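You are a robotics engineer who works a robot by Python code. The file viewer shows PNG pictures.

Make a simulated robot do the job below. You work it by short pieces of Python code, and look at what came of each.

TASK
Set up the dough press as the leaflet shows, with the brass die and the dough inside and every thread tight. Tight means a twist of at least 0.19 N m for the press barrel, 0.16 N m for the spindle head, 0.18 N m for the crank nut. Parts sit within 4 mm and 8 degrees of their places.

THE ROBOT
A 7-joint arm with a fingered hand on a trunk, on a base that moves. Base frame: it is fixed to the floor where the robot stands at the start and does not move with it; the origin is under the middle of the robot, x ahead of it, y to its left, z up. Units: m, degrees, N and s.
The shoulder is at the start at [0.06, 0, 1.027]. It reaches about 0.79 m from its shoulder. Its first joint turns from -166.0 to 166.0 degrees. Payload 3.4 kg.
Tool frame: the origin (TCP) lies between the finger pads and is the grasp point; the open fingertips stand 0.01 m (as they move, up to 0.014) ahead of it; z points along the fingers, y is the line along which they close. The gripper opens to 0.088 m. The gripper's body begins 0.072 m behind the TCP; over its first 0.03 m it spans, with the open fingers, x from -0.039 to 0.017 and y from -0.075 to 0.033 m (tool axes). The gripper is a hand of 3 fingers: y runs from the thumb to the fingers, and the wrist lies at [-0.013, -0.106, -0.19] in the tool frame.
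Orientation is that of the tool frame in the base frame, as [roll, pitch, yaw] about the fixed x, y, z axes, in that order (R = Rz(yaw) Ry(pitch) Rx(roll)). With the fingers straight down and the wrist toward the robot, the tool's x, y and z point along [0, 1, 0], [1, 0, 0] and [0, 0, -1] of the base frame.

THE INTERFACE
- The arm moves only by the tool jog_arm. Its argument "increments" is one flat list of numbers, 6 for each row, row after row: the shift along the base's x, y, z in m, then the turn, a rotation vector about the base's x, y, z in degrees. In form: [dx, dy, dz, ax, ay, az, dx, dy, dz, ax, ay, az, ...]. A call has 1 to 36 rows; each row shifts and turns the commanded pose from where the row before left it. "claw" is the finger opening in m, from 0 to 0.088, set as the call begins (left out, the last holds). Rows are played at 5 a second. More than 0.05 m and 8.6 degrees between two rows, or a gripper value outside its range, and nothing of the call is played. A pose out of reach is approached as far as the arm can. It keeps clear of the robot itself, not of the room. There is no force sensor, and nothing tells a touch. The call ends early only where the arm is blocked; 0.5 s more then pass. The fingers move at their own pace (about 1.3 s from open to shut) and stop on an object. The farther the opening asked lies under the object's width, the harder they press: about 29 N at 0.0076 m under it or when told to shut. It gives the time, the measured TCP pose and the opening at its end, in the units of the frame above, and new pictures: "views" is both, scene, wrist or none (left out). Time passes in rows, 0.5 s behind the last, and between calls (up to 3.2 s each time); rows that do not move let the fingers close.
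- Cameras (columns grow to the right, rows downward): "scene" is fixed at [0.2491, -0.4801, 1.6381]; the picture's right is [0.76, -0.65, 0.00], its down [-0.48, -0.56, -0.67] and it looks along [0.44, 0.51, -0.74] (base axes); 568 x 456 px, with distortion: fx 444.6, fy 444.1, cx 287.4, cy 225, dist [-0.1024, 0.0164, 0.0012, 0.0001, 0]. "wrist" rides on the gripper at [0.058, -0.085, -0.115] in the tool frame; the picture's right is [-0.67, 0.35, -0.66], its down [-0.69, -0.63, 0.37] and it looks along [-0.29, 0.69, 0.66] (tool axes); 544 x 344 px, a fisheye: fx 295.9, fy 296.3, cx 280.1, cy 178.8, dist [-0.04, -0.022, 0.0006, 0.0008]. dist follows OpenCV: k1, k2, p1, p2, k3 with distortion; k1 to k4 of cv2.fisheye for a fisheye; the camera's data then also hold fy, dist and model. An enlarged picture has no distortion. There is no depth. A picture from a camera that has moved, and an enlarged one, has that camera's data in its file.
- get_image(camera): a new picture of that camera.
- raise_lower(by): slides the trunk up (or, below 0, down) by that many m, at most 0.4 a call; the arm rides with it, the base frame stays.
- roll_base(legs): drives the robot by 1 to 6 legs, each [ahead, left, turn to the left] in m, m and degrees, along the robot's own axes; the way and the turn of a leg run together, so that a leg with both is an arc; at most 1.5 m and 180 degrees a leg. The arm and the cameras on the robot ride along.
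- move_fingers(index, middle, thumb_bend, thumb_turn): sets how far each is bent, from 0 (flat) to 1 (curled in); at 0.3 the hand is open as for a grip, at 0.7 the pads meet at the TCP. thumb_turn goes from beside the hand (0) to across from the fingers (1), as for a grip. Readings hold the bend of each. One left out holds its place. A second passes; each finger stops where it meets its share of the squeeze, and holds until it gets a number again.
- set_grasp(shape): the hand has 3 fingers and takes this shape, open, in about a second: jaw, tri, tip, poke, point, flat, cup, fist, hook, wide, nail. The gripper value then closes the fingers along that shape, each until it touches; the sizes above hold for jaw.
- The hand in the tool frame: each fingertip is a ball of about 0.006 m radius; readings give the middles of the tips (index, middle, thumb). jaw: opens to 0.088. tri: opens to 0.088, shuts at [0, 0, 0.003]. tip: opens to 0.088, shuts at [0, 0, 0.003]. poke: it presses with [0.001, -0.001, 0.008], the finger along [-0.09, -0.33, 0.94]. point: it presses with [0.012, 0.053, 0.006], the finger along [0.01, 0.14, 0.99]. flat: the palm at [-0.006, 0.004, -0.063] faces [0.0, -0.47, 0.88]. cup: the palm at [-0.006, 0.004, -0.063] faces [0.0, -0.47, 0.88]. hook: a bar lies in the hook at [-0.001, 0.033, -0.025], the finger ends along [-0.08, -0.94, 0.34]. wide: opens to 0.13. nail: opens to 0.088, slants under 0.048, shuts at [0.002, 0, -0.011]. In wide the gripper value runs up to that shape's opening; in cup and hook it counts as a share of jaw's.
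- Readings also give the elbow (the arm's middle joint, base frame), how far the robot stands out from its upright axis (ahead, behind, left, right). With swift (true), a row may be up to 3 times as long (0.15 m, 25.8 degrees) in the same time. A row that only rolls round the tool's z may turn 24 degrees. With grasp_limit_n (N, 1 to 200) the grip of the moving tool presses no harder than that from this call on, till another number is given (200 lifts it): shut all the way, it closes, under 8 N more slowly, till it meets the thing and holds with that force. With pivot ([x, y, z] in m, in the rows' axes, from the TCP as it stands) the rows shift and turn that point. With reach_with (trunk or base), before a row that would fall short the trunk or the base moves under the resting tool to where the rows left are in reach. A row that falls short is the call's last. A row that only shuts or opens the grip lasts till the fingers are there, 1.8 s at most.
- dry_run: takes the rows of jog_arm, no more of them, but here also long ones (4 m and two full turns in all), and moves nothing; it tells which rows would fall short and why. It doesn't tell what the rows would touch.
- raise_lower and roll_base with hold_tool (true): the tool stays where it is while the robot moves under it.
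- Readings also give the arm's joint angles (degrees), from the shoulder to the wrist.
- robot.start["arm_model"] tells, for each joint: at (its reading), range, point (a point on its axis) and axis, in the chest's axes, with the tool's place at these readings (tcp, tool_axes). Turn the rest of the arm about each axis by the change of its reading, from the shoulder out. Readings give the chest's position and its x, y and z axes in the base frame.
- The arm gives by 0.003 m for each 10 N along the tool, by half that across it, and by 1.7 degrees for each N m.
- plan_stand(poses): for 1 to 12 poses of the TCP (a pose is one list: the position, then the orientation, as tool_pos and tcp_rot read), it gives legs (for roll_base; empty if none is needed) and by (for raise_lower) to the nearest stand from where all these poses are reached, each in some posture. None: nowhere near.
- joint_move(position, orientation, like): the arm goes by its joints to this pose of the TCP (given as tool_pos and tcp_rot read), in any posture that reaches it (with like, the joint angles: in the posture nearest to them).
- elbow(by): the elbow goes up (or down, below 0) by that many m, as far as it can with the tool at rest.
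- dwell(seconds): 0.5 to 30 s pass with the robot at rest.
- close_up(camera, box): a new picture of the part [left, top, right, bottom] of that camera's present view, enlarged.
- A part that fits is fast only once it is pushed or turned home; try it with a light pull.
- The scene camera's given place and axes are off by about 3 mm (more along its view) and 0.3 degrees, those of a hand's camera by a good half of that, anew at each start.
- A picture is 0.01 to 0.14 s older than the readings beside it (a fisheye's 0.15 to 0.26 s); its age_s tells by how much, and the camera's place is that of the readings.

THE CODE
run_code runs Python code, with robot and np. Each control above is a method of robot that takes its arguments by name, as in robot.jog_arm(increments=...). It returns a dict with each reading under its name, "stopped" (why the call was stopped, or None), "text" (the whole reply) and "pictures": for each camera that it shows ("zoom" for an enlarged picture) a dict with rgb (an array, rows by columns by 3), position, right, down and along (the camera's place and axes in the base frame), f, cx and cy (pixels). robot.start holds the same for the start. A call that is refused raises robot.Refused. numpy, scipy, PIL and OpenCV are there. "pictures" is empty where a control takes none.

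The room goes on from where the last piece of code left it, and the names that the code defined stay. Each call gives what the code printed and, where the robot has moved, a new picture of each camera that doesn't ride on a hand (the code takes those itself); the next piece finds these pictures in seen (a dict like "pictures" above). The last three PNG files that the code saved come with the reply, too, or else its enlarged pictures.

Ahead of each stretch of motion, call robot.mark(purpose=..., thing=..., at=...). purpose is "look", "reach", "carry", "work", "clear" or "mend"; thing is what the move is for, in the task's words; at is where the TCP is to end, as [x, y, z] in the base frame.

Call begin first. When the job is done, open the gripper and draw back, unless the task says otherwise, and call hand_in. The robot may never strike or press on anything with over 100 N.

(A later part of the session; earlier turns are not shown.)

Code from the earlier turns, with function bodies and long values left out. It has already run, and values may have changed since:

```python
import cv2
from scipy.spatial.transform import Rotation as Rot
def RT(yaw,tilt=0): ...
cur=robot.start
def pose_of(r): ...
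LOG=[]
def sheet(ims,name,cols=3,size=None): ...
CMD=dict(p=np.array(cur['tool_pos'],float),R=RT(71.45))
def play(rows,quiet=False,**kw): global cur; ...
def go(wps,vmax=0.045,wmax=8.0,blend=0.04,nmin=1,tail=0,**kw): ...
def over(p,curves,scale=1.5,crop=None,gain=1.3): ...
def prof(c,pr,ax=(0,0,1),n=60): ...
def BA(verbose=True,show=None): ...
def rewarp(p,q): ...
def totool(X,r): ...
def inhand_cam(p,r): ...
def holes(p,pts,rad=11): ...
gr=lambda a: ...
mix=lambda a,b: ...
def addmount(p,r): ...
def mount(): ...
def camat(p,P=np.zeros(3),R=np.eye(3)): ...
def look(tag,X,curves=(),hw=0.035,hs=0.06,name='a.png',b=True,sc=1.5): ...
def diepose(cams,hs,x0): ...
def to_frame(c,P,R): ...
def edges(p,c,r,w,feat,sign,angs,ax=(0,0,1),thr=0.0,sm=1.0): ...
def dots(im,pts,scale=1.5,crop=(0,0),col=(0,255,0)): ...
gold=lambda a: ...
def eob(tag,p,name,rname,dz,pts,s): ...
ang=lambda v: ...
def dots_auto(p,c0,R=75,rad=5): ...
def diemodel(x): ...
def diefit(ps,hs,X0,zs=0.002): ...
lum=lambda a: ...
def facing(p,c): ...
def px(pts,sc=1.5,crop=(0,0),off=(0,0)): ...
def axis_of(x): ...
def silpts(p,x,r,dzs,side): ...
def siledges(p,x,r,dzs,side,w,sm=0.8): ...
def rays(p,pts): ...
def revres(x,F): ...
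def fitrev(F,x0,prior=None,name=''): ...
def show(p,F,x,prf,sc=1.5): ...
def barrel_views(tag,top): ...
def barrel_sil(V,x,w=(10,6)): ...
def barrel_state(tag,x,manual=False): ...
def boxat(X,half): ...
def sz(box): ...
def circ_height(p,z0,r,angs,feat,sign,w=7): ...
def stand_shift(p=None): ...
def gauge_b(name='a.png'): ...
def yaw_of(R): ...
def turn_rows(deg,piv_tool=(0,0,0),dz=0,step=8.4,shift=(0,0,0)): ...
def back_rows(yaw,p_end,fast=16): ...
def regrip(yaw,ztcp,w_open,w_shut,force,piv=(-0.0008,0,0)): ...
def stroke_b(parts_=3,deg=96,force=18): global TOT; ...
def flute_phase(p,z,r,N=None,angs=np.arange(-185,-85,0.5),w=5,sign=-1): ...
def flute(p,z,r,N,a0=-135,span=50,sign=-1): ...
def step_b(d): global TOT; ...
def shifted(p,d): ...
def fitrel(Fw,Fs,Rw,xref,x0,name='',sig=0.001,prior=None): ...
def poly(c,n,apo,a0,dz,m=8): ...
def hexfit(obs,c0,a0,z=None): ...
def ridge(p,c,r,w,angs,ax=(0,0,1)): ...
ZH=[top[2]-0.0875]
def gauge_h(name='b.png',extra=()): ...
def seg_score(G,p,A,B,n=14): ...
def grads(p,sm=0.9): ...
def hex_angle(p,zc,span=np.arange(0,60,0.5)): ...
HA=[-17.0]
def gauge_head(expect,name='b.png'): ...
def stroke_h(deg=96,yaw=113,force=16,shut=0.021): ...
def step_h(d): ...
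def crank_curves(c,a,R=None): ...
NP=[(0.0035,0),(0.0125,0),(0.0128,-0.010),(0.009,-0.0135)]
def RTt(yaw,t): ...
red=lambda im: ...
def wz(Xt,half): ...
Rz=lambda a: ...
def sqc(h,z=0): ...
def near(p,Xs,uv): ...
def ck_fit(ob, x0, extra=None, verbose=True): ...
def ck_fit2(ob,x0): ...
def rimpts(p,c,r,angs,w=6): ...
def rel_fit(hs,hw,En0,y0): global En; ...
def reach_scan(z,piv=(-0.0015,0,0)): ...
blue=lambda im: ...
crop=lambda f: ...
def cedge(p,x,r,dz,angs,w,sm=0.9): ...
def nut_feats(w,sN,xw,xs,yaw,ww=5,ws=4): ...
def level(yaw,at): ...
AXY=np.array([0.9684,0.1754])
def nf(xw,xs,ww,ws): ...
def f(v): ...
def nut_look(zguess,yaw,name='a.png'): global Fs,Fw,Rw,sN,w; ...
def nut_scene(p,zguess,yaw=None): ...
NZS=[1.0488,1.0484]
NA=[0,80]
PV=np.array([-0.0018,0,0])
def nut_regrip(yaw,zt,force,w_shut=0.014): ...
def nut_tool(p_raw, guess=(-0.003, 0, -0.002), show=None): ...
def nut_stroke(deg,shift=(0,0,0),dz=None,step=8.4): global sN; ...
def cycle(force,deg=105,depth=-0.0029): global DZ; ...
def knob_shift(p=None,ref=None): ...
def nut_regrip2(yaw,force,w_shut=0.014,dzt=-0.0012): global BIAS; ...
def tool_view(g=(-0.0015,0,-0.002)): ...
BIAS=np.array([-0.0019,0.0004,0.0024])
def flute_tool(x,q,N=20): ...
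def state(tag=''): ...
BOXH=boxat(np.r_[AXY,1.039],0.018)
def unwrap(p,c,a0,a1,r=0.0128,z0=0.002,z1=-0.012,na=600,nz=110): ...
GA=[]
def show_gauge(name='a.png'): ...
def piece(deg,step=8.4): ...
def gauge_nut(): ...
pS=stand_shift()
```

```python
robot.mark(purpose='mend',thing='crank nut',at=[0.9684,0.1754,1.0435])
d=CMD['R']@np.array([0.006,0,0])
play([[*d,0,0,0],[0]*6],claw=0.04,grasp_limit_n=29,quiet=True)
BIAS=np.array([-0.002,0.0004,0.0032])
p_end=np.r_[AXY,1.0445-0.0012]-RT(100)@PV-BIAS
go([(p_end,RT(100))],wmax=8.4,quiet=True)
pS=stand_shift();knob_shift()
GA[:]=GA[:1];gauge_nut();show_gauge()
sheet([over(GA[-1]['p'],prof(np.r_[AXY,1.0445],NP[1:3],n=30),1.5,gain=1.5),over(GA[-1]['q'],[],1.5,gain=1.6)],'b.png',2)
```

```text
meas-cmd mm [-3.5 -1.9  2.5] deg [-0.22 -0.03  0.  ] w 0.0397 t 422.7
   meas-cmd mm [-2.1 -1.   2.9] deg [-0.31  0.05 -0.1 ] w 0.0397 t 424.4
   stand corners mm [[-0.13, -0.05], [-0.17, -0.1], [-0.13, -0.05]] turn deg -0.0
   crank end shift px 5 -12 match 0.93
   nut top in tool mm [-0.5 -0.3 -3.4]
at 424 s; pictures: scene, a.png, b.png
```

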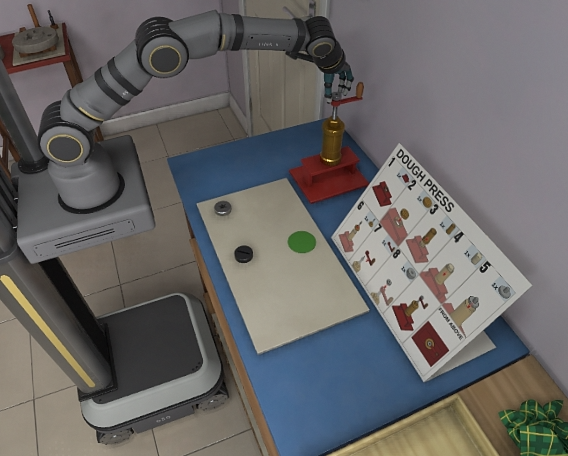

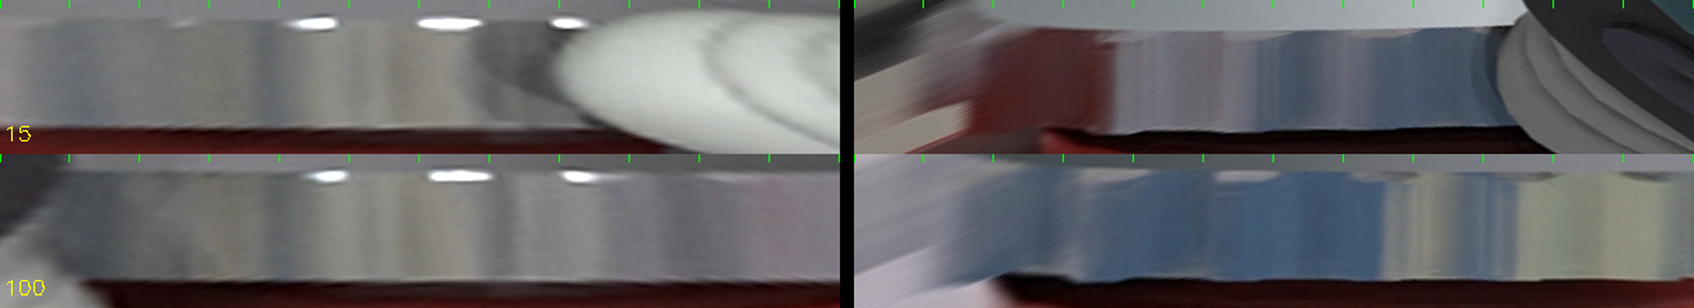

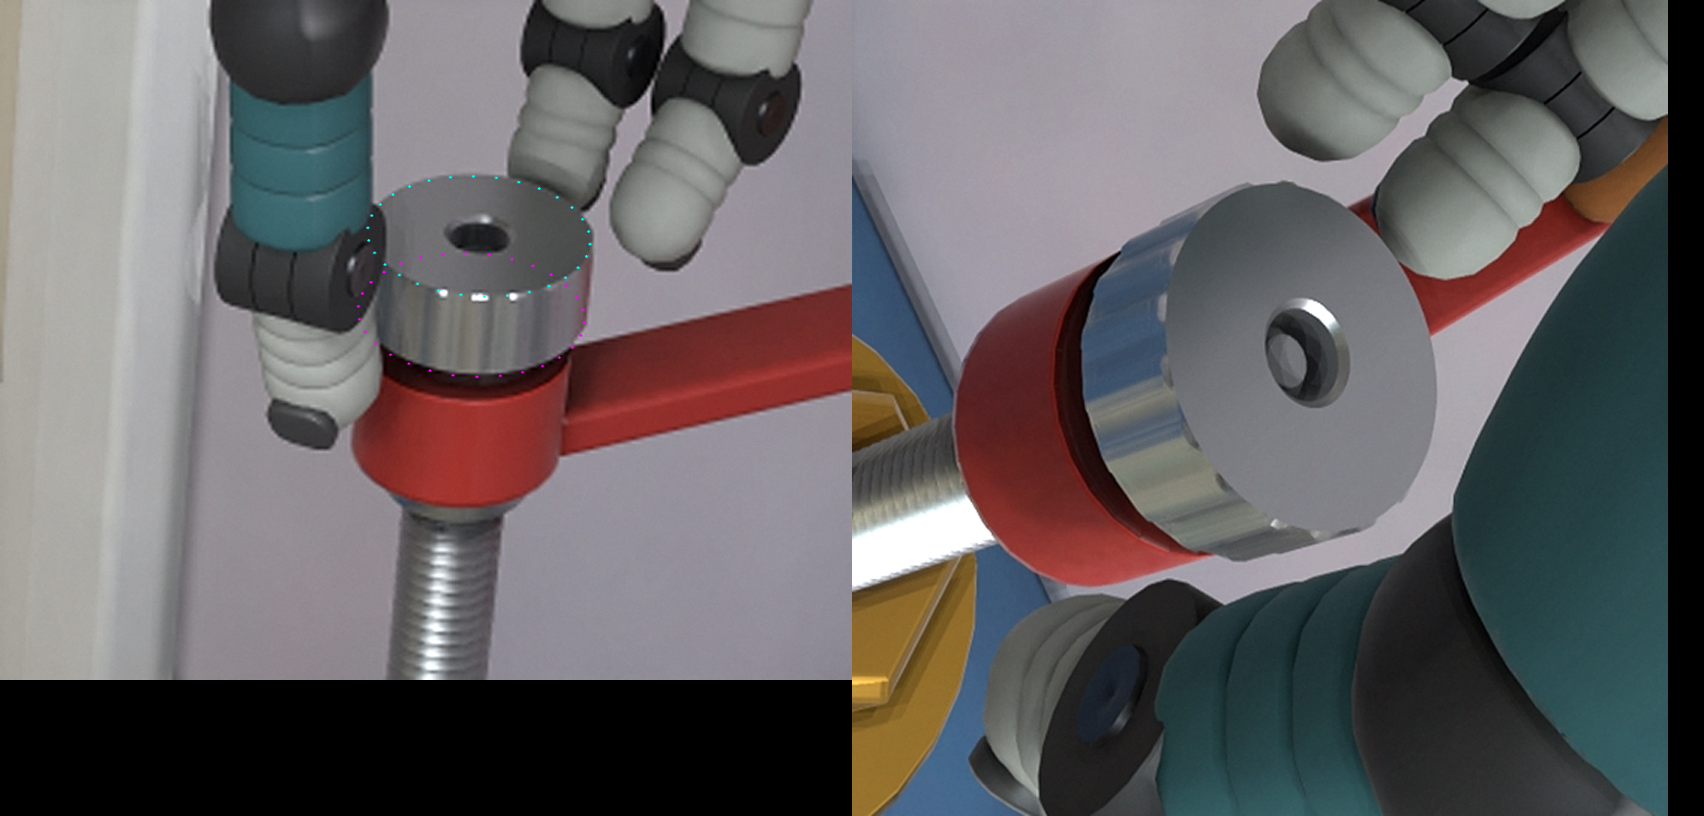

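```python
robot.mark(purpose='work',thing='crank nut',at=[0.9684,0.1754,1.0433])
play([[0]*6],claw=0.0125,grasp_limit_n=27,quiet=True)
GA[:]=GA[-1:];gauge_nut();print('lag',GA[-1]['lag'],cur['fingertips'])
PV=np.array([-0.0012,0,0])
def piece(deg,step=3):
    play(turn_rows(-deg,PV,step=step),quiet=True);NA[-1]+=deg
    gauge_nut();knob_shift();print('   lag %.2f'%GA[-1]['lag'],cur['fingertips'])
if cur['width']>0.0165: piece(9)
if cur['width']>0.0165: piece(9)
show_gauge()
```

```text
meas-cmd mm [-1.8 -1.4  2.1] deg [-0.23  0.16 -0.2 ] w 0.0219 t 425.6
   nut top in tool mm [-0.6 -0.2 -4. ]
lag -0.20000000000001705 [[0.0054, 0.0156, 0.0033], [-0.0103, 0.0157, 0.0026], [0.0018, -0.0145, 0.0022]]
   meas-cmd mm [-2.5 -1.3  2. ] deg [-0.   0.1  0.1] w 0.0214 t 426.7
   nut top in tool mm [-1.1 -0.1 -3.9]
   crank end shift px 5 -12 match 0.93
   lag 0.10 [[0.0062, 0.0154, 0.0033], [-0.0087, 0.0157, 0.0027], [-0.0015, -0.0143, 0.0014]]
   meas-cmd mm [1.8 5.  1.1] deg [-0.01 -0.1   0.1 ] w 0.0158 t 428.0
   nut top in tool mm [-0.9 -1.7 -5.4]
   crank end shift px 10 -9 match 0.93
   lag 0.10 [[0.0039, 0.0086, 0.0015], [-0.0085, 0.015, 0.0031], [0.0082, -0.0006, -0.0031]]
at 428 s; pictures: scene, a.png
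```

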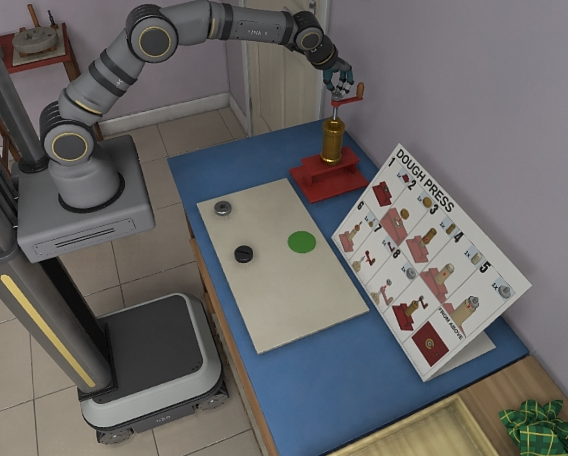

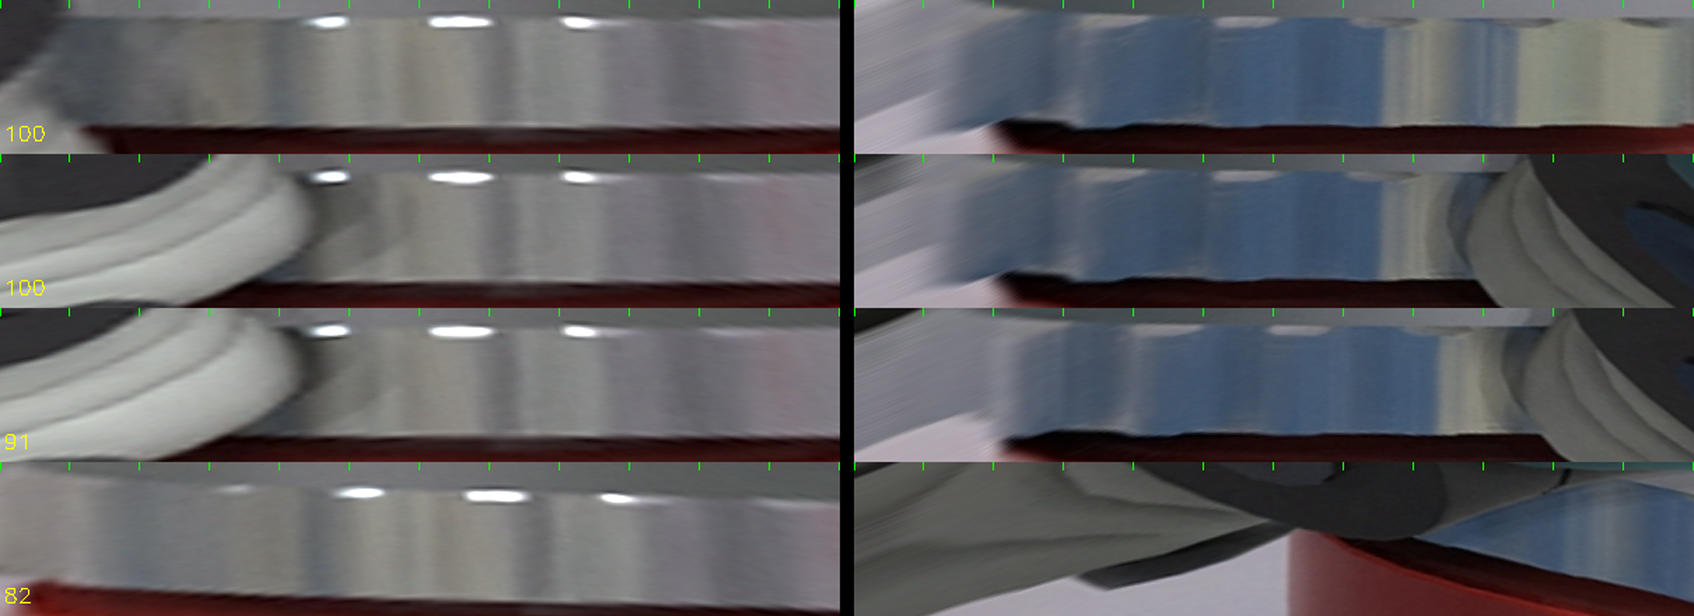

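```python
def camyaw():
    full=robot.get_image(camera='wrist')['pictures']['wrist'];mp,mR=mount();Rc=np.array([full['right'],full['down'],full['along']]).T@mR.T
    U,_,Vt=np.linalg.svd(Rc);Rc=U@Vt
    return Rot.from_matrix(Rc@CMD['R'].T).as_rotvec(degrees=True)[2]
print('cam lag now %.2f'%camyaw())
robot.mark(purpose='mend',thing='crank nut',at=[0.9684,0.1754,1.0438])
d=CMD['R']@np.array([0.006,0,0])
play([[*d,0,0,0],[0]*6],claw=0.04,grasp_limit_n=29,quiet=True)
BIAS=np.array([-0.002,0.0008,0.0026]);PV=np.array([-0.0018,0,0])
p_end=np.r_[AXY,1.0445-0.0010]-RT(76)@PV-BIAS
go([(p_end,RT(76))],wmax=3,vmax=0.004,quiet=True)
pS=stand_shift();knob_shift();print('cam lag %.2f'%camyaw())
GA[:]=GA[:1];gauge_nut();show_gauge()
sheet([over(GA[-1]['p'],prof(np.r_[AXY,1.0445],NP[1:3],n=30),1.5,gain=1.5),over(GA[-1]['q'],[],1.5,gain=1.6)],'b.png',2)
for e in LOG:
    if 'cmd' in e and 60<e['time']<262:
        P_,R_=pose_of(e);l=Rot.from_matrix(R_@e['cmd'][1].T).as_rotvec(degrees=True)[2]
        if abs(l)>0.55: print(e['time'],round(yaw_of(e['cmd'][1])),round(l,2),e['width'],e['fingertips'])
```

```text
cam lag now 0.22
   meas-cmd mm [-3.  -1.1  2.5] deg [-0.17  0.23 -0.1 ] w 0.0407 t 429.2
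   meas-cmd mm [-2.6 -0.7  4.5] deg [-0.34 -0.12  0.1 ] w 0.0407 t 430.2
   stand corners mm [[-0.13, -0.05], [-0.18, -0.11], [-0.14, -0.06]] turn deg -0.0
   crank end shift px 5 -13 match 0.93
cam lag 0.20
   nut top in tool mm [-0.1 -0.9 -2.1]
134.9 82 0.7 0.0441 [[0.0058, 0.0272, 0.0025], [-0.0089, 0.0287, 0.0042], [-0.002, -0.0298, 0.0028]]
136.0 68 0.8 0.0435 [[0.0058, 0.0272, 0.0025], [-0.0089, 0.0287, 0.0042], [0.0003, -0.0308, 0.0028]]
136.7 62 1.0 0.0435 [[0.0058, 0.0272, 0.0025], [-0.0086, 0.0298, 0.004], [0.0, -0.029, 0.0032]]
214.4 17 0.6 0.025 [[0.0051, 0.0182, 0.0029], [-0.009, 0.0186, 0.0033], [0.0034, -0.016, 0.0025]]
254.2 50 0.9 0.0225 [[0.0064, 0.0171, 0.0028], [-0.0092, 0.0185, 0.0041], [-0.0001, -0.0169, 0.0024]]
255.8 24 1.0 0.023 [[0.0059, 0.0157, 0.0031], [-0.0088, 0.0202, 0.0039], [-0.002, -0.0165, 0.0017]]
256.9 12 1.5 0.0231 [[0.0059, 0.0157, 0.0031], [-0.0074, 0.0202, 0.0033], [-0.002, -0.0165, 0.0017]]
at 430 s; pictures: scene, a.png, b.png
```

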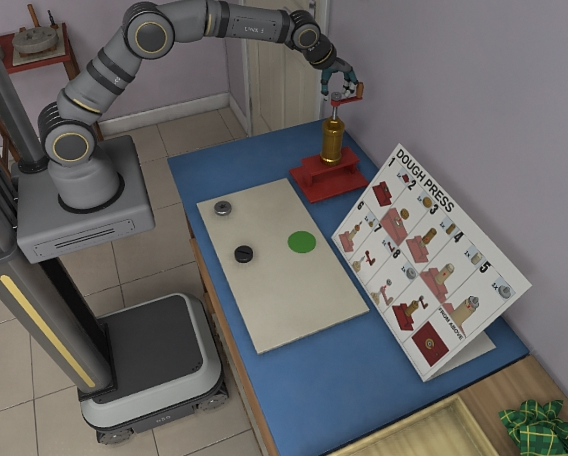

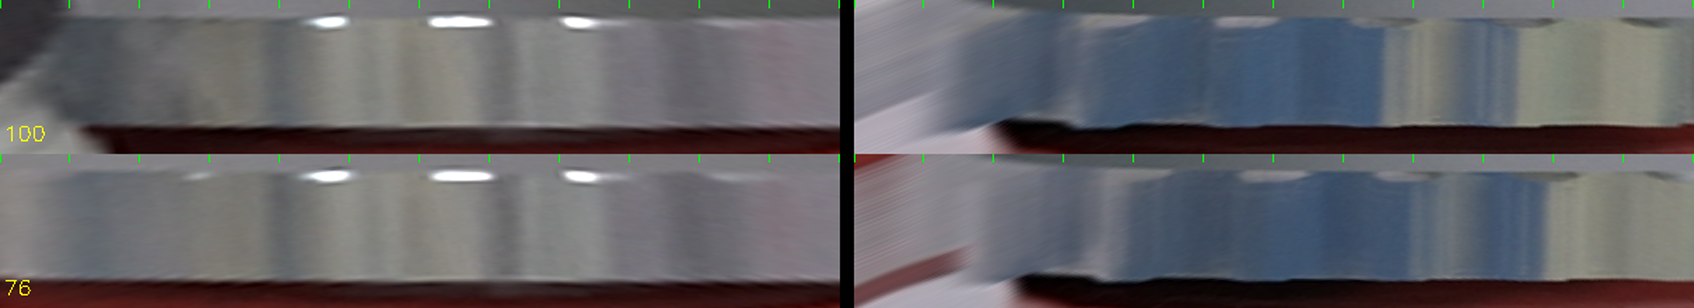

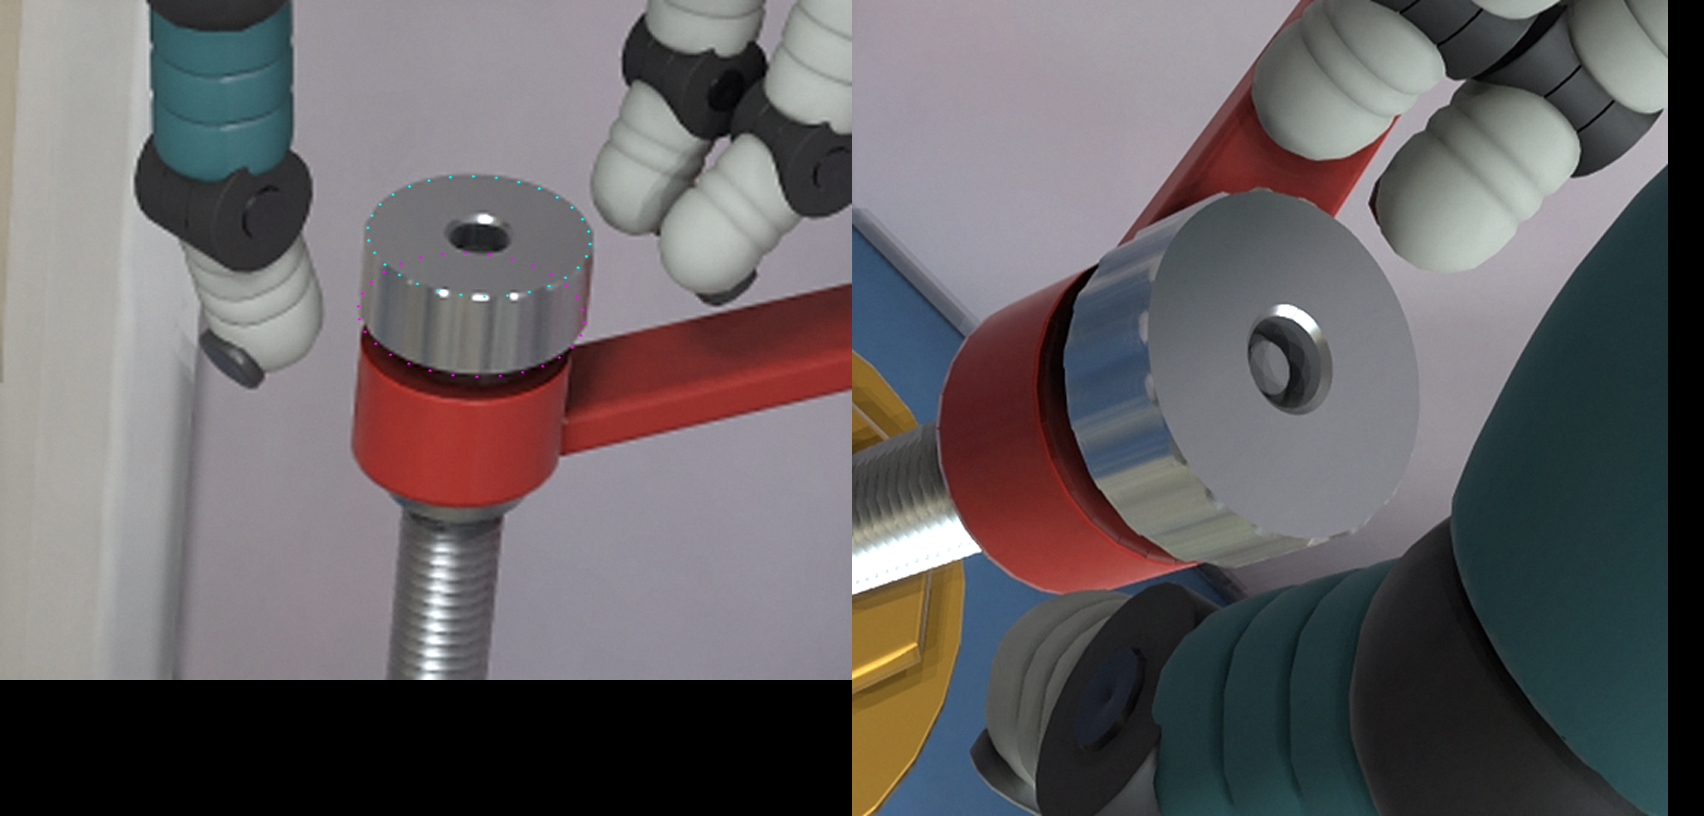

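```python
robot.mark(purpose='work',thing='crank nut',at=[0.9684,0.1754,1.0435])
d=CMD['R']@np.array([-0.0001,-0.0005,0.0010])
play([[*d,0,0,0],[0]*6],claw=0.012,grasp_limit_n=29,quiet=True)
TW=[]
def rec():
    gauge_nut();l=camyaw();TW.append((yaw_of(CMD['R']),l,GA[-1]['lag'],cur['width'],cur['fingertips']));print('   yaw %.1f cam lag %.2f lag %.2f'%TW[-1][:3],cur['fingertips'],cur['joint angles'])
rec()
PV=np.array([-0.0005,0,0])
for k in range(2):
    if cur['width']<0.0165: break
    play(turn_rows(-4.5,PV,step=2.3),quiet=True);rec()
show_gauge()
sheet([over(g['q'],[],1.2,gain=1.6) for g in GA[-3:]],'b.png',3)
```

```text
meas-cmd mm [-3.  -1.6  2.8] deg [-0.12  0.34 -0.  ] w 0.0224 t 431.1
   nut top in tool mm [ 0.3 -0.7 -3.4]
   yaw 76.0 cam lag 0.01 lag 0.00 [[0.0059, 0.0157, 0.0036], [-0.0107, 0.0165, 0.0014], [-0.0011, -0.013, 0.0016]] [-4.9, 43.1, -8.1, 62.6, 12.5, 38.3, -11.2]
   meas-cmd mm [-1.7 -1.3  2.8] deg [-0.19  0.06  0.1 ] w 0.0177 t 432.2
   nut top in tool mm [ 1.  -0.4 -3.3]
   yaw 71.5 cam lag 0.21 lag 0.10 [[0.0059, 0.0157, 0.0036], [-0.0096, 0.015, 0.0027], [-0.0012, -0.0147, 0.0017]] [-7.8, 42.9, -11.5, 63.2, 10.9, 37.7, -4.7]
   meas-cmd mm [-1.4 -0.7  2.5] deg [-0.13 -0.05  0.  ] w 0.0181 t 433.2
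   nut top in tool mm [-0.2 -0.7 -3.4]
   yaw 67.0 cam lag 0.13 lag 0.00 [[0.0068, 0.0153, 0.0033], [-0.0097, 0.0143, 0.0021], [0.0013, -0.0154, 0.002]] [-10.9, 43.1, -15.1, 63.6, 9.2, 37.5, 2.1]
at 433 s; pictures: scene, a.png, b.png
```

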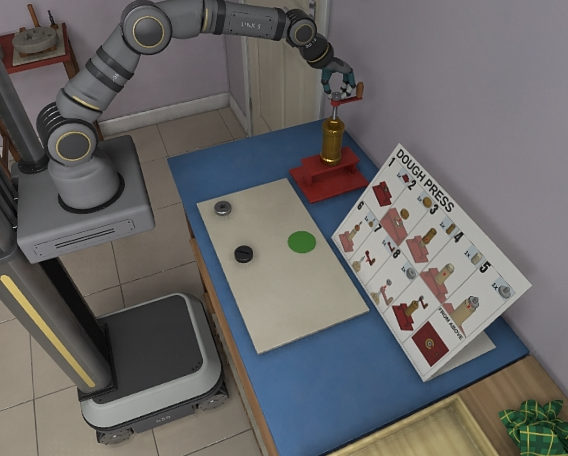

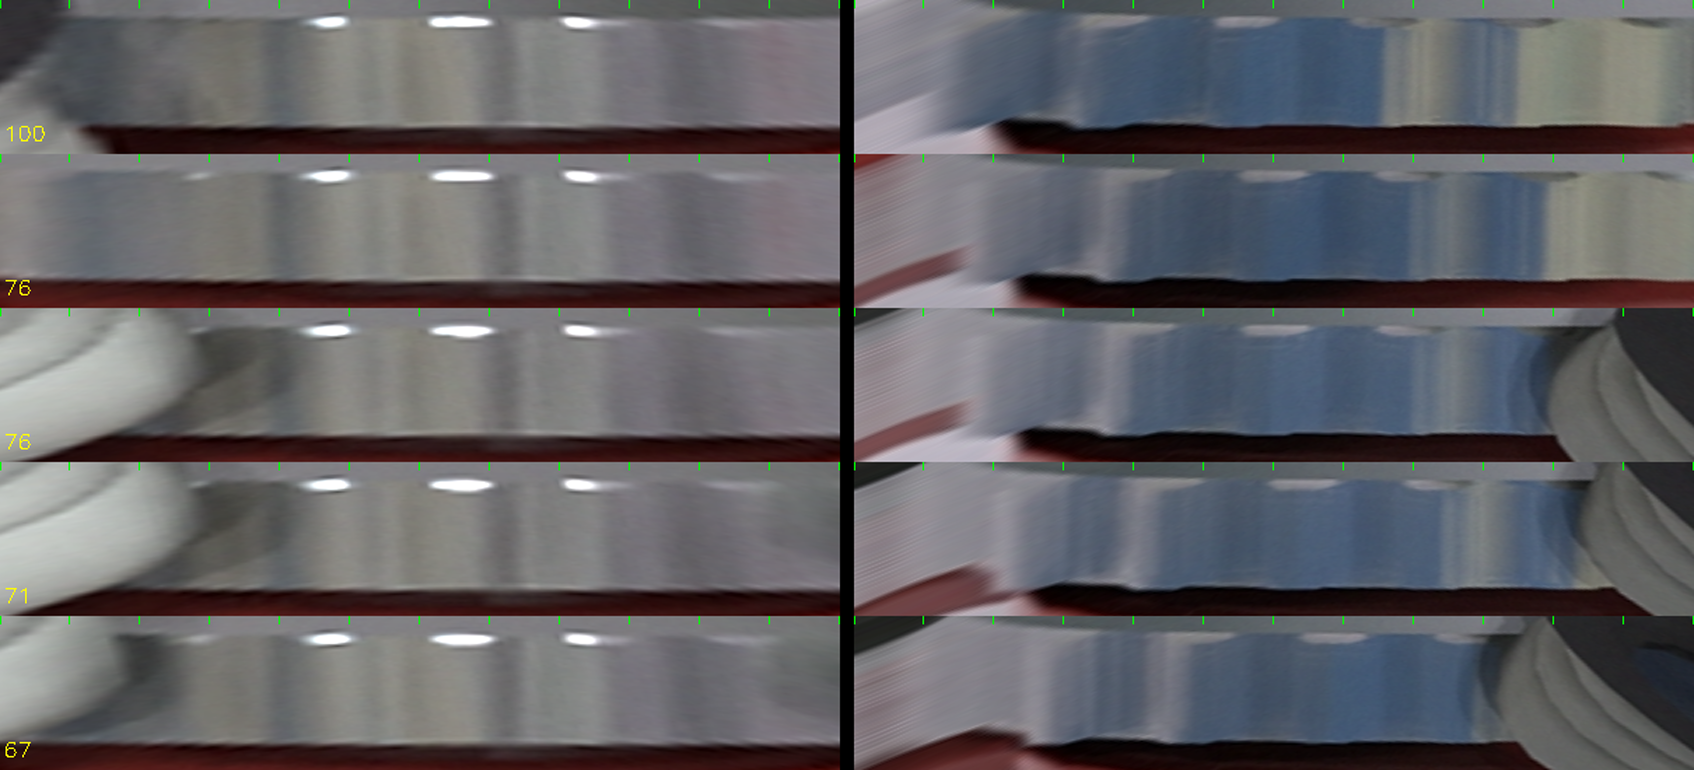

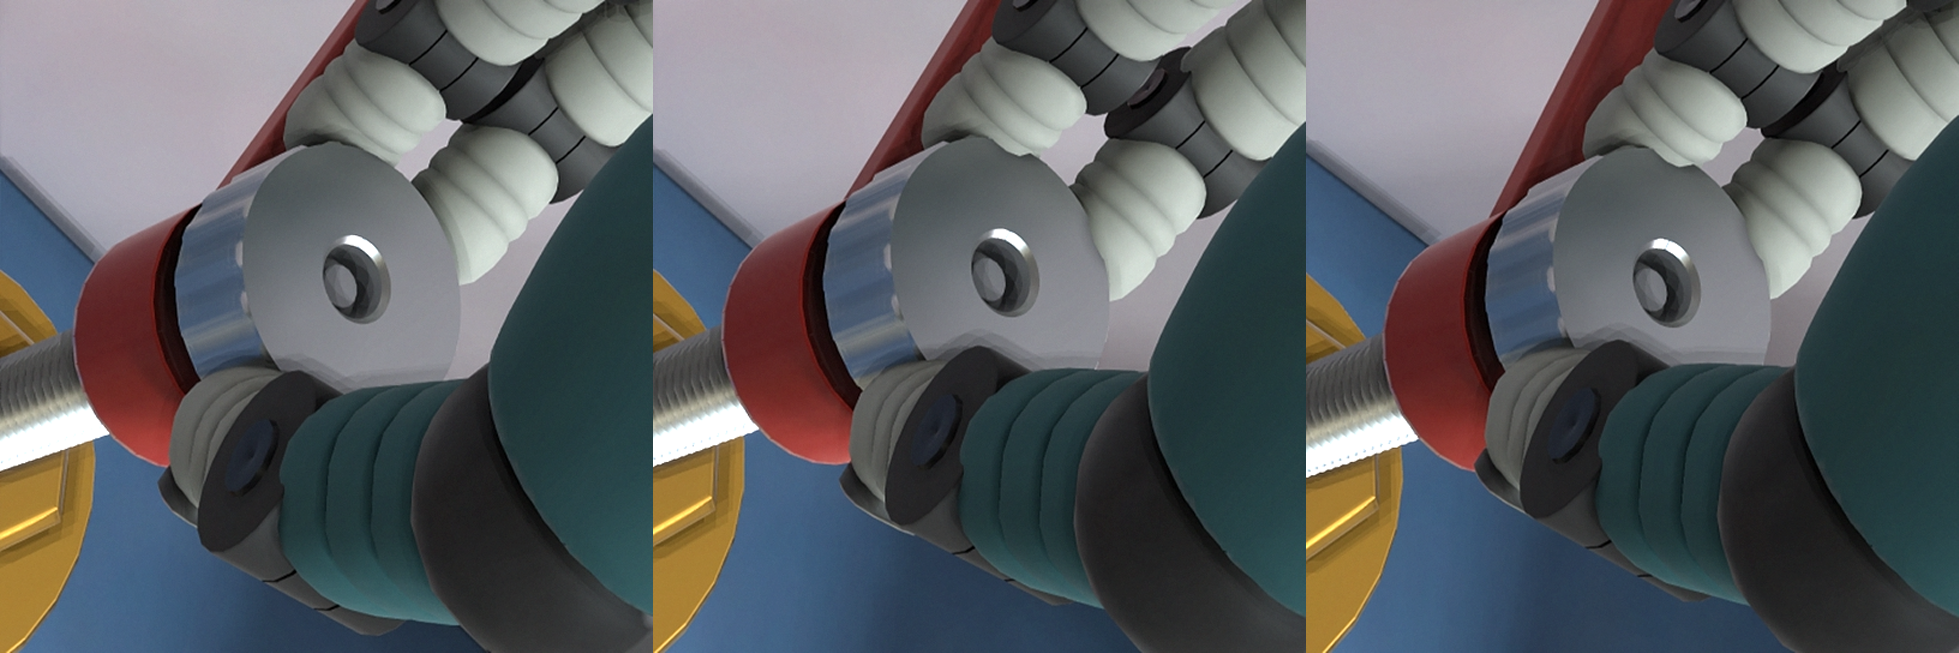

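```python
print('HA',np.round(HA,1));print('ZH',np.round(ZH,5));print('BA',np.round(BA,1) if not isinstance(BA,dict) else BA)
for e in LOG:
    if 'cmd' in e and (95<e['time']<140 or 212<e['time']<260 or e['time']>395):
        P_,R_=pose_of(e);l=Rot.from_matrix(R_@e['cmd'][1].T).as_rotvec(degrees=True)
        print(e['time'],'yaw',round(yaw_of(e['cmd'][1])),'lag',round(l[2],2),'w',e['width'],'dxy',((P_-e['cmd'][0])*1e3).round(1),'bend',e['bend'][:3])
```

```text
HA [ -17.   -72.   -72.5 -154.5 -157.5 -252.  -252.5 -340.5 -344.5 -447.
 -452.  -550.  -550.  -638.5 -662.5 -741.  -843.  -890.5 -909.  -917. ]
ZH [0.96175 0.96141 0.96096 0.96096 0.96024 0.96024 0.95944 0.95944 0.95867
 0.95866 0.95778 0.95778 0.95696 0.95695 0.95621 0.95619 0.95533 0.95451
 0.95412 0.95395 0.95388]
Traceback (most recent call last):
  File "code156", line 1, in <module>
    print('HA',np.round(HA,1));print('ZH',np.round(ZH,5));print('BA',np.round(BA,1) if not isinstance(BA,dict) else BA)
                                                                     ~~~~~~~~^^^^^^
TypeError: unsupported operand type(s) for *: 'function' and 'float'
at 433 s; pictures: none, as the robot has not moved
```

```python
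for e in LOG:
    if 'cmd' in e and (95<e['time']<140 or 212<e['time']<260 or e['time']>395):
        P_,R_=pose_of(e);l=Rot.from_matrix(R_@e['cmd'][1].T).as_rotvec(degrees=True)
        print(e['time'],'yaw',round(yaw_of(e['cmd'][1])),'lag',round(l[2],2),'w',e['width'],'d',((P_-e['cmd'][0])*1e3).round(1),'bend',e['bend'][:3])
```

```text
95.5 yaw 114 lag -0.2 w 0.0669 d [ 1.9 -1.7 -0.1] bend [0.4, 0.4, 0.4]
97.0 yaw 114 lag -0.2 w 0.0434 d [ 2.1 -1.7 -0.4] bend [0.49, 0.49, 0.55]
98.4 yaw 82 lag 0.1 w 0.0441 d [ 2.4 -0.2 -0.6] bend [0.48, 0.49, 0.53]
99.9 yaw 50 lag -0.0 w 0.0441 d [ 2.6 -0.3 -0.6] bend [0.48, 0.48, 0.53]
101.2 yaw 18 lag -0.0 w 0.0442 d [ 2.9 -0.5 -0.5] bend [0.48, 0.48, 0.53]
104.5 yaw 114 lag 0.2 w 0.0686 d [ 2.1 -1.3 -0.5] bend [0.39, 0.4, 0.39]
106.6 yaw 114 lag 0.1 w 0.0435 d [ 2.3 -1.1 -0.8] bend [0.48, 0.49, 0.52]
107.9 yaw 82 lag 0.1 w 0.0447 d [ 1.3 -1.1 -0.5] bend [0.47, 0.48, 0.51]
109.4 yaw 50 lag 0.2 w 0.0444 d [ 2.6 -1.  -2.2] bend [0.48, 0.49, 0.52]
110.8 yaw 18 lag 0.1 w 0.0445 d [ 3.  -1.4 -2.3] bend [0.48, 0.49, 0.52]
114.1 yaw 114 lag 0.2 w 0.0671 d [ 1.3 -0.2 -0.4] bend [0.4, 0.4, 0.4]
115.3 yaw 114 lag 0.2 w 0.0443 d [ 1.4  0.  -0.9] bend [0.49, 0.48, 0.51]
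116.6 yaw 82 lag -0.0 w 0.0439 d [ 3.4  0.3 -0.7] bend [0.48, 0.48, 0.53]
118.0 yaw 50 lag 0.2 w 0.0438 d [ 4.6 -1.4 -1.2] bend [0.49, 0.48, 0.54]
119.4 yaw 18 lag 0.2 w 0.0438 d [ 4.7  0.2 -1.2] bend [0.49, 0.48, 0.55]
122.8 yaw 114 lag 0.1 w 0.0675 d [ 1.4  0.3 -2.2] bend [0.4, 0.4, 0.39]
124.0 yaw 114 lag -0.0 w 0.0441 d [ 2.6 -0.8 -0.1] bend [0.49, 0.49, 0.51]
125.4 yaw 82 lag -0.1 w 0.044 d [ 2.  -1.  -1.7] bend [0.49, 0.48, 0.53]
126.8 yaw 50 lag -0.0 w 0.0442 d [ 3.7 -0.9 -2.3] bend [0.48, 0.48, 0.51]
128.2 yaw 18 lag 0.1 w 0.0444 d [ 3.3 -0.5 -1. ] bend [0.49, 0.49, 0.51]
132.1 yaw 114 lag -0.1 w 0.069 d [ 2.  -1.2 -1.5] bend [0.4, 0.4, 0.38]
133.5 yaw 114 lag -0.1 w 0.0439 d [ 3.  -1.1 -1.4] bend [0.49, 0.49, 0.5]
134.9 yaw 82 lag 0.7 w 0.0441 d [ 3.4 -0.5 -3. ] bend [0.5, 0.49, 0.5]
136.0 yaw 68 lag 0.8 w 0.0435 d [ 4.7  0.1 -0.5] bend [0.5, 0.49, 0.51]
136.7 yaw 62 lag 1.0 w 0.0435 d [ 5.1  1.3 -2.8] bend [0.5, 0.48, 0.5]
138.0 yaw 62 lag -0.0 w 0.0666 d [ 3.2 -1.1 -2.3] bend [0.4, 0.41, 0.4]
214.4 yaw 17 lag 0.6 w 0.025 d [ 4.5  0.5 -2.9] bend [0.59, 0.58, 0.59]
218.5 yaw 113 lag -0.0 w 0.0508 d [ 1.4 -0.7 -4.2] bend [0.47, 0.47, 0.47]
219.8 yaw 113 lag -0.0 w 0.0252 d [ 1.8  0.1 -4.7] bend [0.59, 0.58, 0.59]
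223.0 yaw 17 lag 0.3 w 0.0235 d [ 2.5 -1.1 -4.1] bend [0.59, 0.58, 0.6]
226.4 yaw 113 lag 0.2 w 0.0497 d [ 0.9 -2.2 -4.8] bend [0.47, 0.47, 0.49]
227.9 yaw 113 lag 0.1 w 0.0255 d [ 0.6 -2.1 -5.1] bend [0.59, 0.58, 0.58]
231.0 yaw 17 lag 0.2 w 0.0236 d [ 2.4  1.3 -2.7] bend [0.6, 0.58, 0.59]
234.4 yaw 113 lag -0.1 w 0.0511 d [ 0.4 -1.1 -3.1] bend [0.47, 0.48, 0.47]
236.1 yaw 113 lag -0.0 w 0.0237 d [ 0.2 -0.  -4.2] bend [0.6, 0.59, 0.6]
239.3 yaw 17 lag 0.5 w 0.024 d [ 3.5 -0.4 -3.7] bend [0.59, 0.58, 0.6]
242.8 yaw 113 lag 0.1 w 0.0495 d [-0.5 -2.2 -3.9] bend [0.47, 0.48, 0.48]
244.0 yaw 113 lag 0.2 w 0.0267 d [ 0.  -1.9 -4. ] bend [0.59, 0.56, 0.58]
247.2 yaw 17 lag 0.4 w 0.0259 d [ 1.6 -0.1 -3.6] bend [0.59, 0.57, 0.58]
250.5 yaw 100 lag 0.1 w 0.0485 d [ 1.2 -0.3 -5.3] bend [0.47, 0.47, 0.48]
252.1 yaw 100 lag 0.2 w 0.0225 d [ 0.2  0.5 -4.3] bend [0.61, 0.59, 0.59]
254.2 yaw 50 lag 0.9 w 0.0225 d [ 2.9  2.1 -4.3] bend [0.61, 0.58, 0.6]
255.8 yaw 24 lag 1.0 w 0.023 d [ 5.2  1.  -3.8] bend [0.61, 0.57, 0.6]
256.9 yaw 12 lag 1.5 w 0.0231 d [ 5.6  1.1 -3.9] bend [0.61, 0.57, 0.6]
258.3 yaw 12 lag 0.5 w 0.0448 d [ 0.4  0.3 -4.1] bend [0.49, 0.49, 0.5]
397.7 yaw 120 lag -0.0 w 0.0382 d [-2.5 -0.9  2.1] bend [0.53, 0.53, 0.52]
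398.8 yaw 120 lag 0.0 w 0.0201 d [-3.3 -1.3  2. ] bend [0.62, 0.61, 0.61]
400.9 yaw 70 lag 0.1 w 0.0194 d [-2.1  0.1  1.2] bend [0.62, 0.61, 0.61]
402.2 yaw 45 lag 0.1 w 0.0187 d [-1.8  0.1  1.7] bend [0.62, 0.61, 0.61]
403.8 yaw 15 lag 0.2 w 0.0182 d [-0.7 -1.2  0.9] bend [0.62, 0.62, 0.61]
406.9 yaw 105 lag -0.1 w 0.0371 d [-2.5 -0.3  2.7] bend [0.52, 0.53, 0.54]
408.1 yaw 105 lag -0.2 w 0.0183 d [-2.9 -0.3  1.6] bend [0.62, 0.61, 0.62]
409.5 yaw 80 lag 0.0 w 0.018 d [-2.3 -1.1  2.2] bend [0.62, 0.61, 0.61]
410.6 yaw 71 lag -0.1 w 0.018 d [-2.2 -1.   2.1] bend [0.62, 0.61, 0.61]
412.1 yaw 41 lag 0.3 w 0.0181 d [-2.8 -0.2  2. ] bend [0.62, 0.61, 0.61]
413.1 yaw 32 lag 0.2 w 0.018 d [-1.4 -0.9  0.8] bend [0.61, 0.61, 0.61]
414.7 yaw 15 lag 0.4 w 0.0173 d [-0.9 -0.4  3.5] bend [0.62, 0.61, 0.62]
417.6 yaw 88 lag 0.1 w 0.0377 d [-2.7 -0.6  3.7] bend [0.53, 0.52, 0.53]
419.0 yaw 88 lag 0.5 w 0.0139 d [-0.5  5.4  2.5] bend [0.7, 0.61, 0.64]
420.5 yaw 79 lag 0.4 w 0.012 d [-0.3  4.8  2.8] bend [0.71, 0.6, 0.64]
421.7 yaw 70 lag 0.4 w 0.0121 d [0.3 3.6 3.7] bend [0.71, 0.6, 0.65]
422.7 yaw 70 lag 0.0 w 0.0397 d [-3.5 -1.9  2.5] bend [0.52, 0.52, 0.53]
424.4 yaw 100 lag -0.1 w 0.0397 d [-2.1 -1.   2.9] bend [0.52, 0.52, 0.52]
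425.6 yaw 100 lag -0.2 w 0.0219 d [-1.8 -1.4  2.1] bend [0.62, 0.62, 0.6]
426.7 yaw 91 lag 0.1 w 0.0214 d [-2.5 -1.3  2. ] bend [0.62, 0.61, 0.6]
428.0 yaw 82 lag 0.1 w 0.0158 d [1.8 5.  1.1] bend [0.71, 0.62, 0.79]
429.2 yaw 82 lag -0.1 w 0.0407 d [-3.  -1.1  2.5] bend [0.52, 0.52, 0.53]
430.2 yaw 76 lag 0.1 w 0.0407 d [-2.6 -0.7  4.5] bend [0.52, 0.52, 0.51]
431.1 yaw 76 lag -0.0 w 0.0224 d [-3.  -1.6  2.8] bend [0.61, 0.62, 0.6]
432.2 yaw 71 lag 0.1 w 0.0177 d [-1.7 -1.3  2.8] bend [0.61, 0.63, 0.6]
433.2 yaw 67 lag 0.0 w 0.0181 d [-1.4 -0.7  2.5] bend [0.62, 0.63, 0.6]
at 433 s; pictures: none, as the robot has not moved
```

```python
robot.mark(purpose='work',thing='crank nut',at=[0.9684,0.1754,1.0435])
def step(deg,dx=0.0,st=4.0):
    sh=Rz(-deg/2)@CMD['R']@np.array([dx,0,0])
    play(turn_rows(-deg,PV,step=st,shift=sh),quiet=True);PV[0]-=dx;rec()
    return cur['width']>0.016 and abs(cur['fingertips'][2][0])<0.005
GA[:]=GA[-1:]
ok=step(7,-0.0018)
if ok: ok=step(7)
show_gauge()
sheet([over(g['q'],[],1.2,gain=1.6) for g in GA[-3:]],'b.png',3)
```

```text
meas-cmd mm [-0.2  3.7  2.4] deg [-0.06 -0.31  0.4 ] w 0.0181 t 434.2
   nut top in tool mm [-1.4 -0.5 -3.4]
   yaw 60.0 cam lag 0.42 lag 0.40 [[0.003, 0.0165, 0.0025], [-0.0104, 0.0159, 0.004], [-0.002, -0.0143, 0.0014]] [-15.3, 43.7, -20.2, 63.7, 7.0, 38.0, 11.9]
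   meas-cmd mm [0.4 3.9 2.5] deg [-0.2 -0.1  0.8] w 0.0182 t 435.2
   nut top in tool mm [-1.7 -0.4 -3.3]
   yaw 53.0 cam lag 0.69 lag 0.80 [[0.0039, 0.0148, 0.003], [-0.0104, 0.0159, 0.004], [-0.0035, -0.0144, 0.0018]] [-19.0, 45.3, -25.1, 62.2, 5.0, 40.4, 21.4]
at 435 s; pictures: scene, a.png, b.png
```

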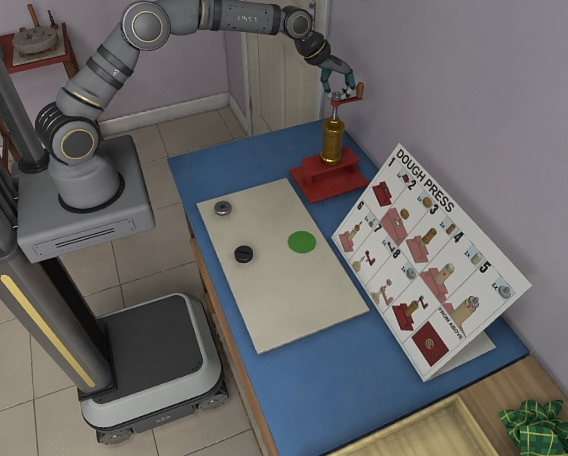

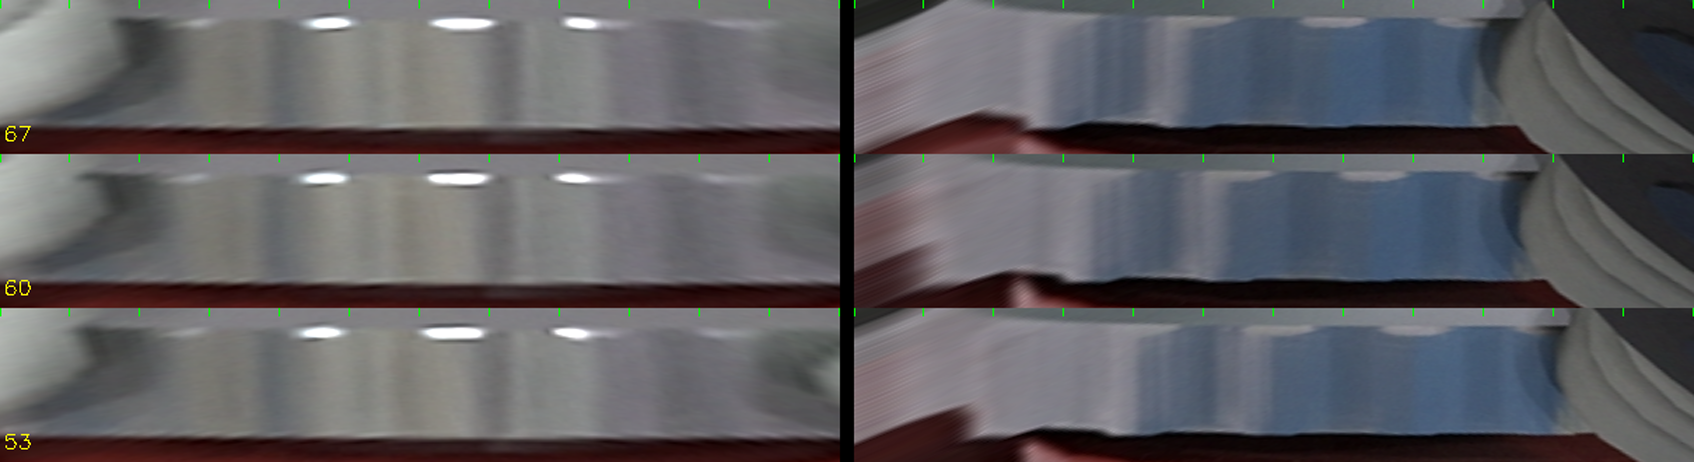

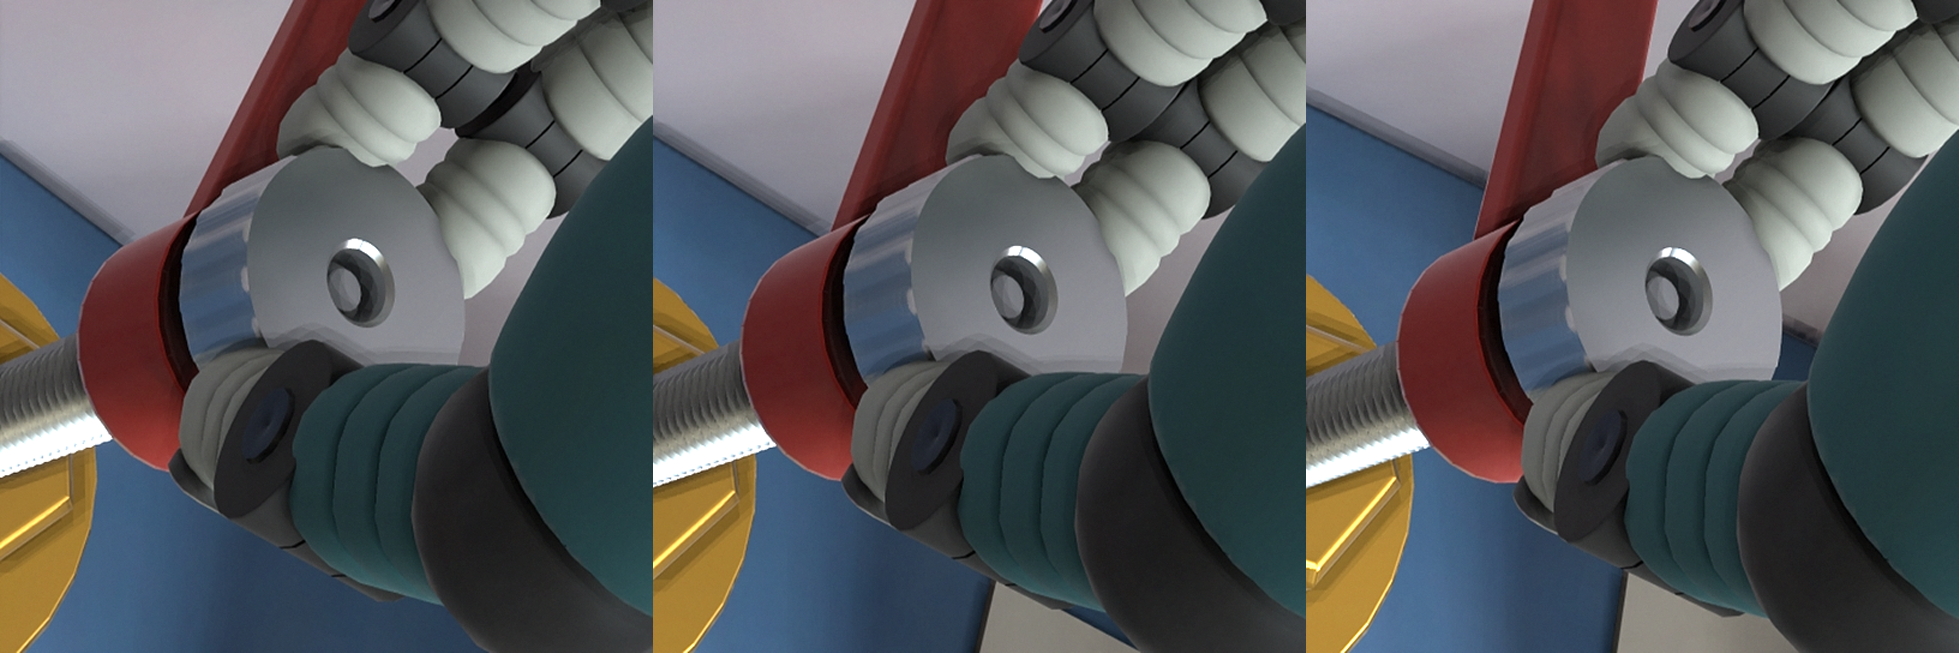

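```python
def sub_shift(A,B,box,m=25):
    x0,y0,x1,y1=box;T=A[y0:y1,x0:x1];res=cv2.matchTemplate(B[y0-m:y1+m,x0-m:x1+m],T,cv2.TM_CCOEFF_NORMED);_,v,_,(i,j)=cv2.minMaxLoc(res)
    sub=lambda a,b,c:0.5*(a-c)/(a-2*b+c)
    return np.array([i-m+sub(*res[j,i-1:i+2]),j-m+sub(*res[j-1:j+2,i])]).round(2),round(v,2)
A=GA[0]['p']['rgb'];sc=np.linalg.norm(np.r_[AXY,1.04]-GA[0]['p']['position'])/GA[0]['p']['f']*1e3;print('mm/px',sc)
for g in GA:
    B=g['p']['rgb'];print(round(g['yaw']),'hole',sub_shift(A,B,(295,140,345,175)),'hub',sub_shift(A,B,(228,285,380,360)),'knurl',sub_shift(A,B,(285,188,355,235)))
knob_shift();pS=stand_shift();print(cur['text'])
sheet([over(g['p'],[],1.1,gain=1.5) for g in GA],'a.png',3)
```

```text
mm/px 0.17765227895921493
67 hole (array([0., 0.], dtype=float32), 1.0) hub (array([-0.,  0.], dtype=float32), 1.0) knurl (array([-0.,  0.], dtype=float32), 1.0)
60 hole (array([-0.28,  0.43], dtype=float32), 0.98) hub (array([-0.04,  0.38], dtype=float32), 1.0) knurl (array([-1.2 ,  0.44], dtype=float32), 0.95)
53 hole (array([0.1 , 0.57], dtype=float32), 0.98) hub (array([-0.05,  0.52], dtype=float32), 1.0) knurl (array([-1.71,  0.63], dtype=float32), 0.95)
   crank end shift px 6 -11 match 0.92
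   stand corners mm [[-0.14, -0.05], [-0.19, -0.15], [-0.14, -0.07]] turn deg -0.01
time: 435.2
tool_pos: [0.9699, 0.1787, 1.0424]
tcp_rot: [179.8, 0.1, 53.8]
width: 0.0182
shape: jaw
bend: [0.62, 0.61, 0.6, 1.0]
fingertips: [[0.0039, 0.0148, 0.003], [-0.0104, 0.0159, 0.004], [-0.0035, -0.0144, 0.0018]]
joint angles: [-19.0, 45.3, -25.1, 62.2, 5.0, 40.4, 21.4]
elbow: [0.5832, 0.3369, 1.2761]
joints allow a turn about the tool's z of: [40.0, -60.0]
trunk travel left (down, up): [-0.588, 0.002]
robot x, y, heading: [0.3233, 0.3696, -18.6]
stands out: [0.721, 0.274, 0.268, 0.277]
chest position: [0.3226, 0.3704, 1.1141]
chest axes: [[0.948, -0.3183, -0.0009], [0.3183, 0.948, -0.0018], [0.0015, 0.0014, 1.0]]
at 435 s; pictures: a.png
```

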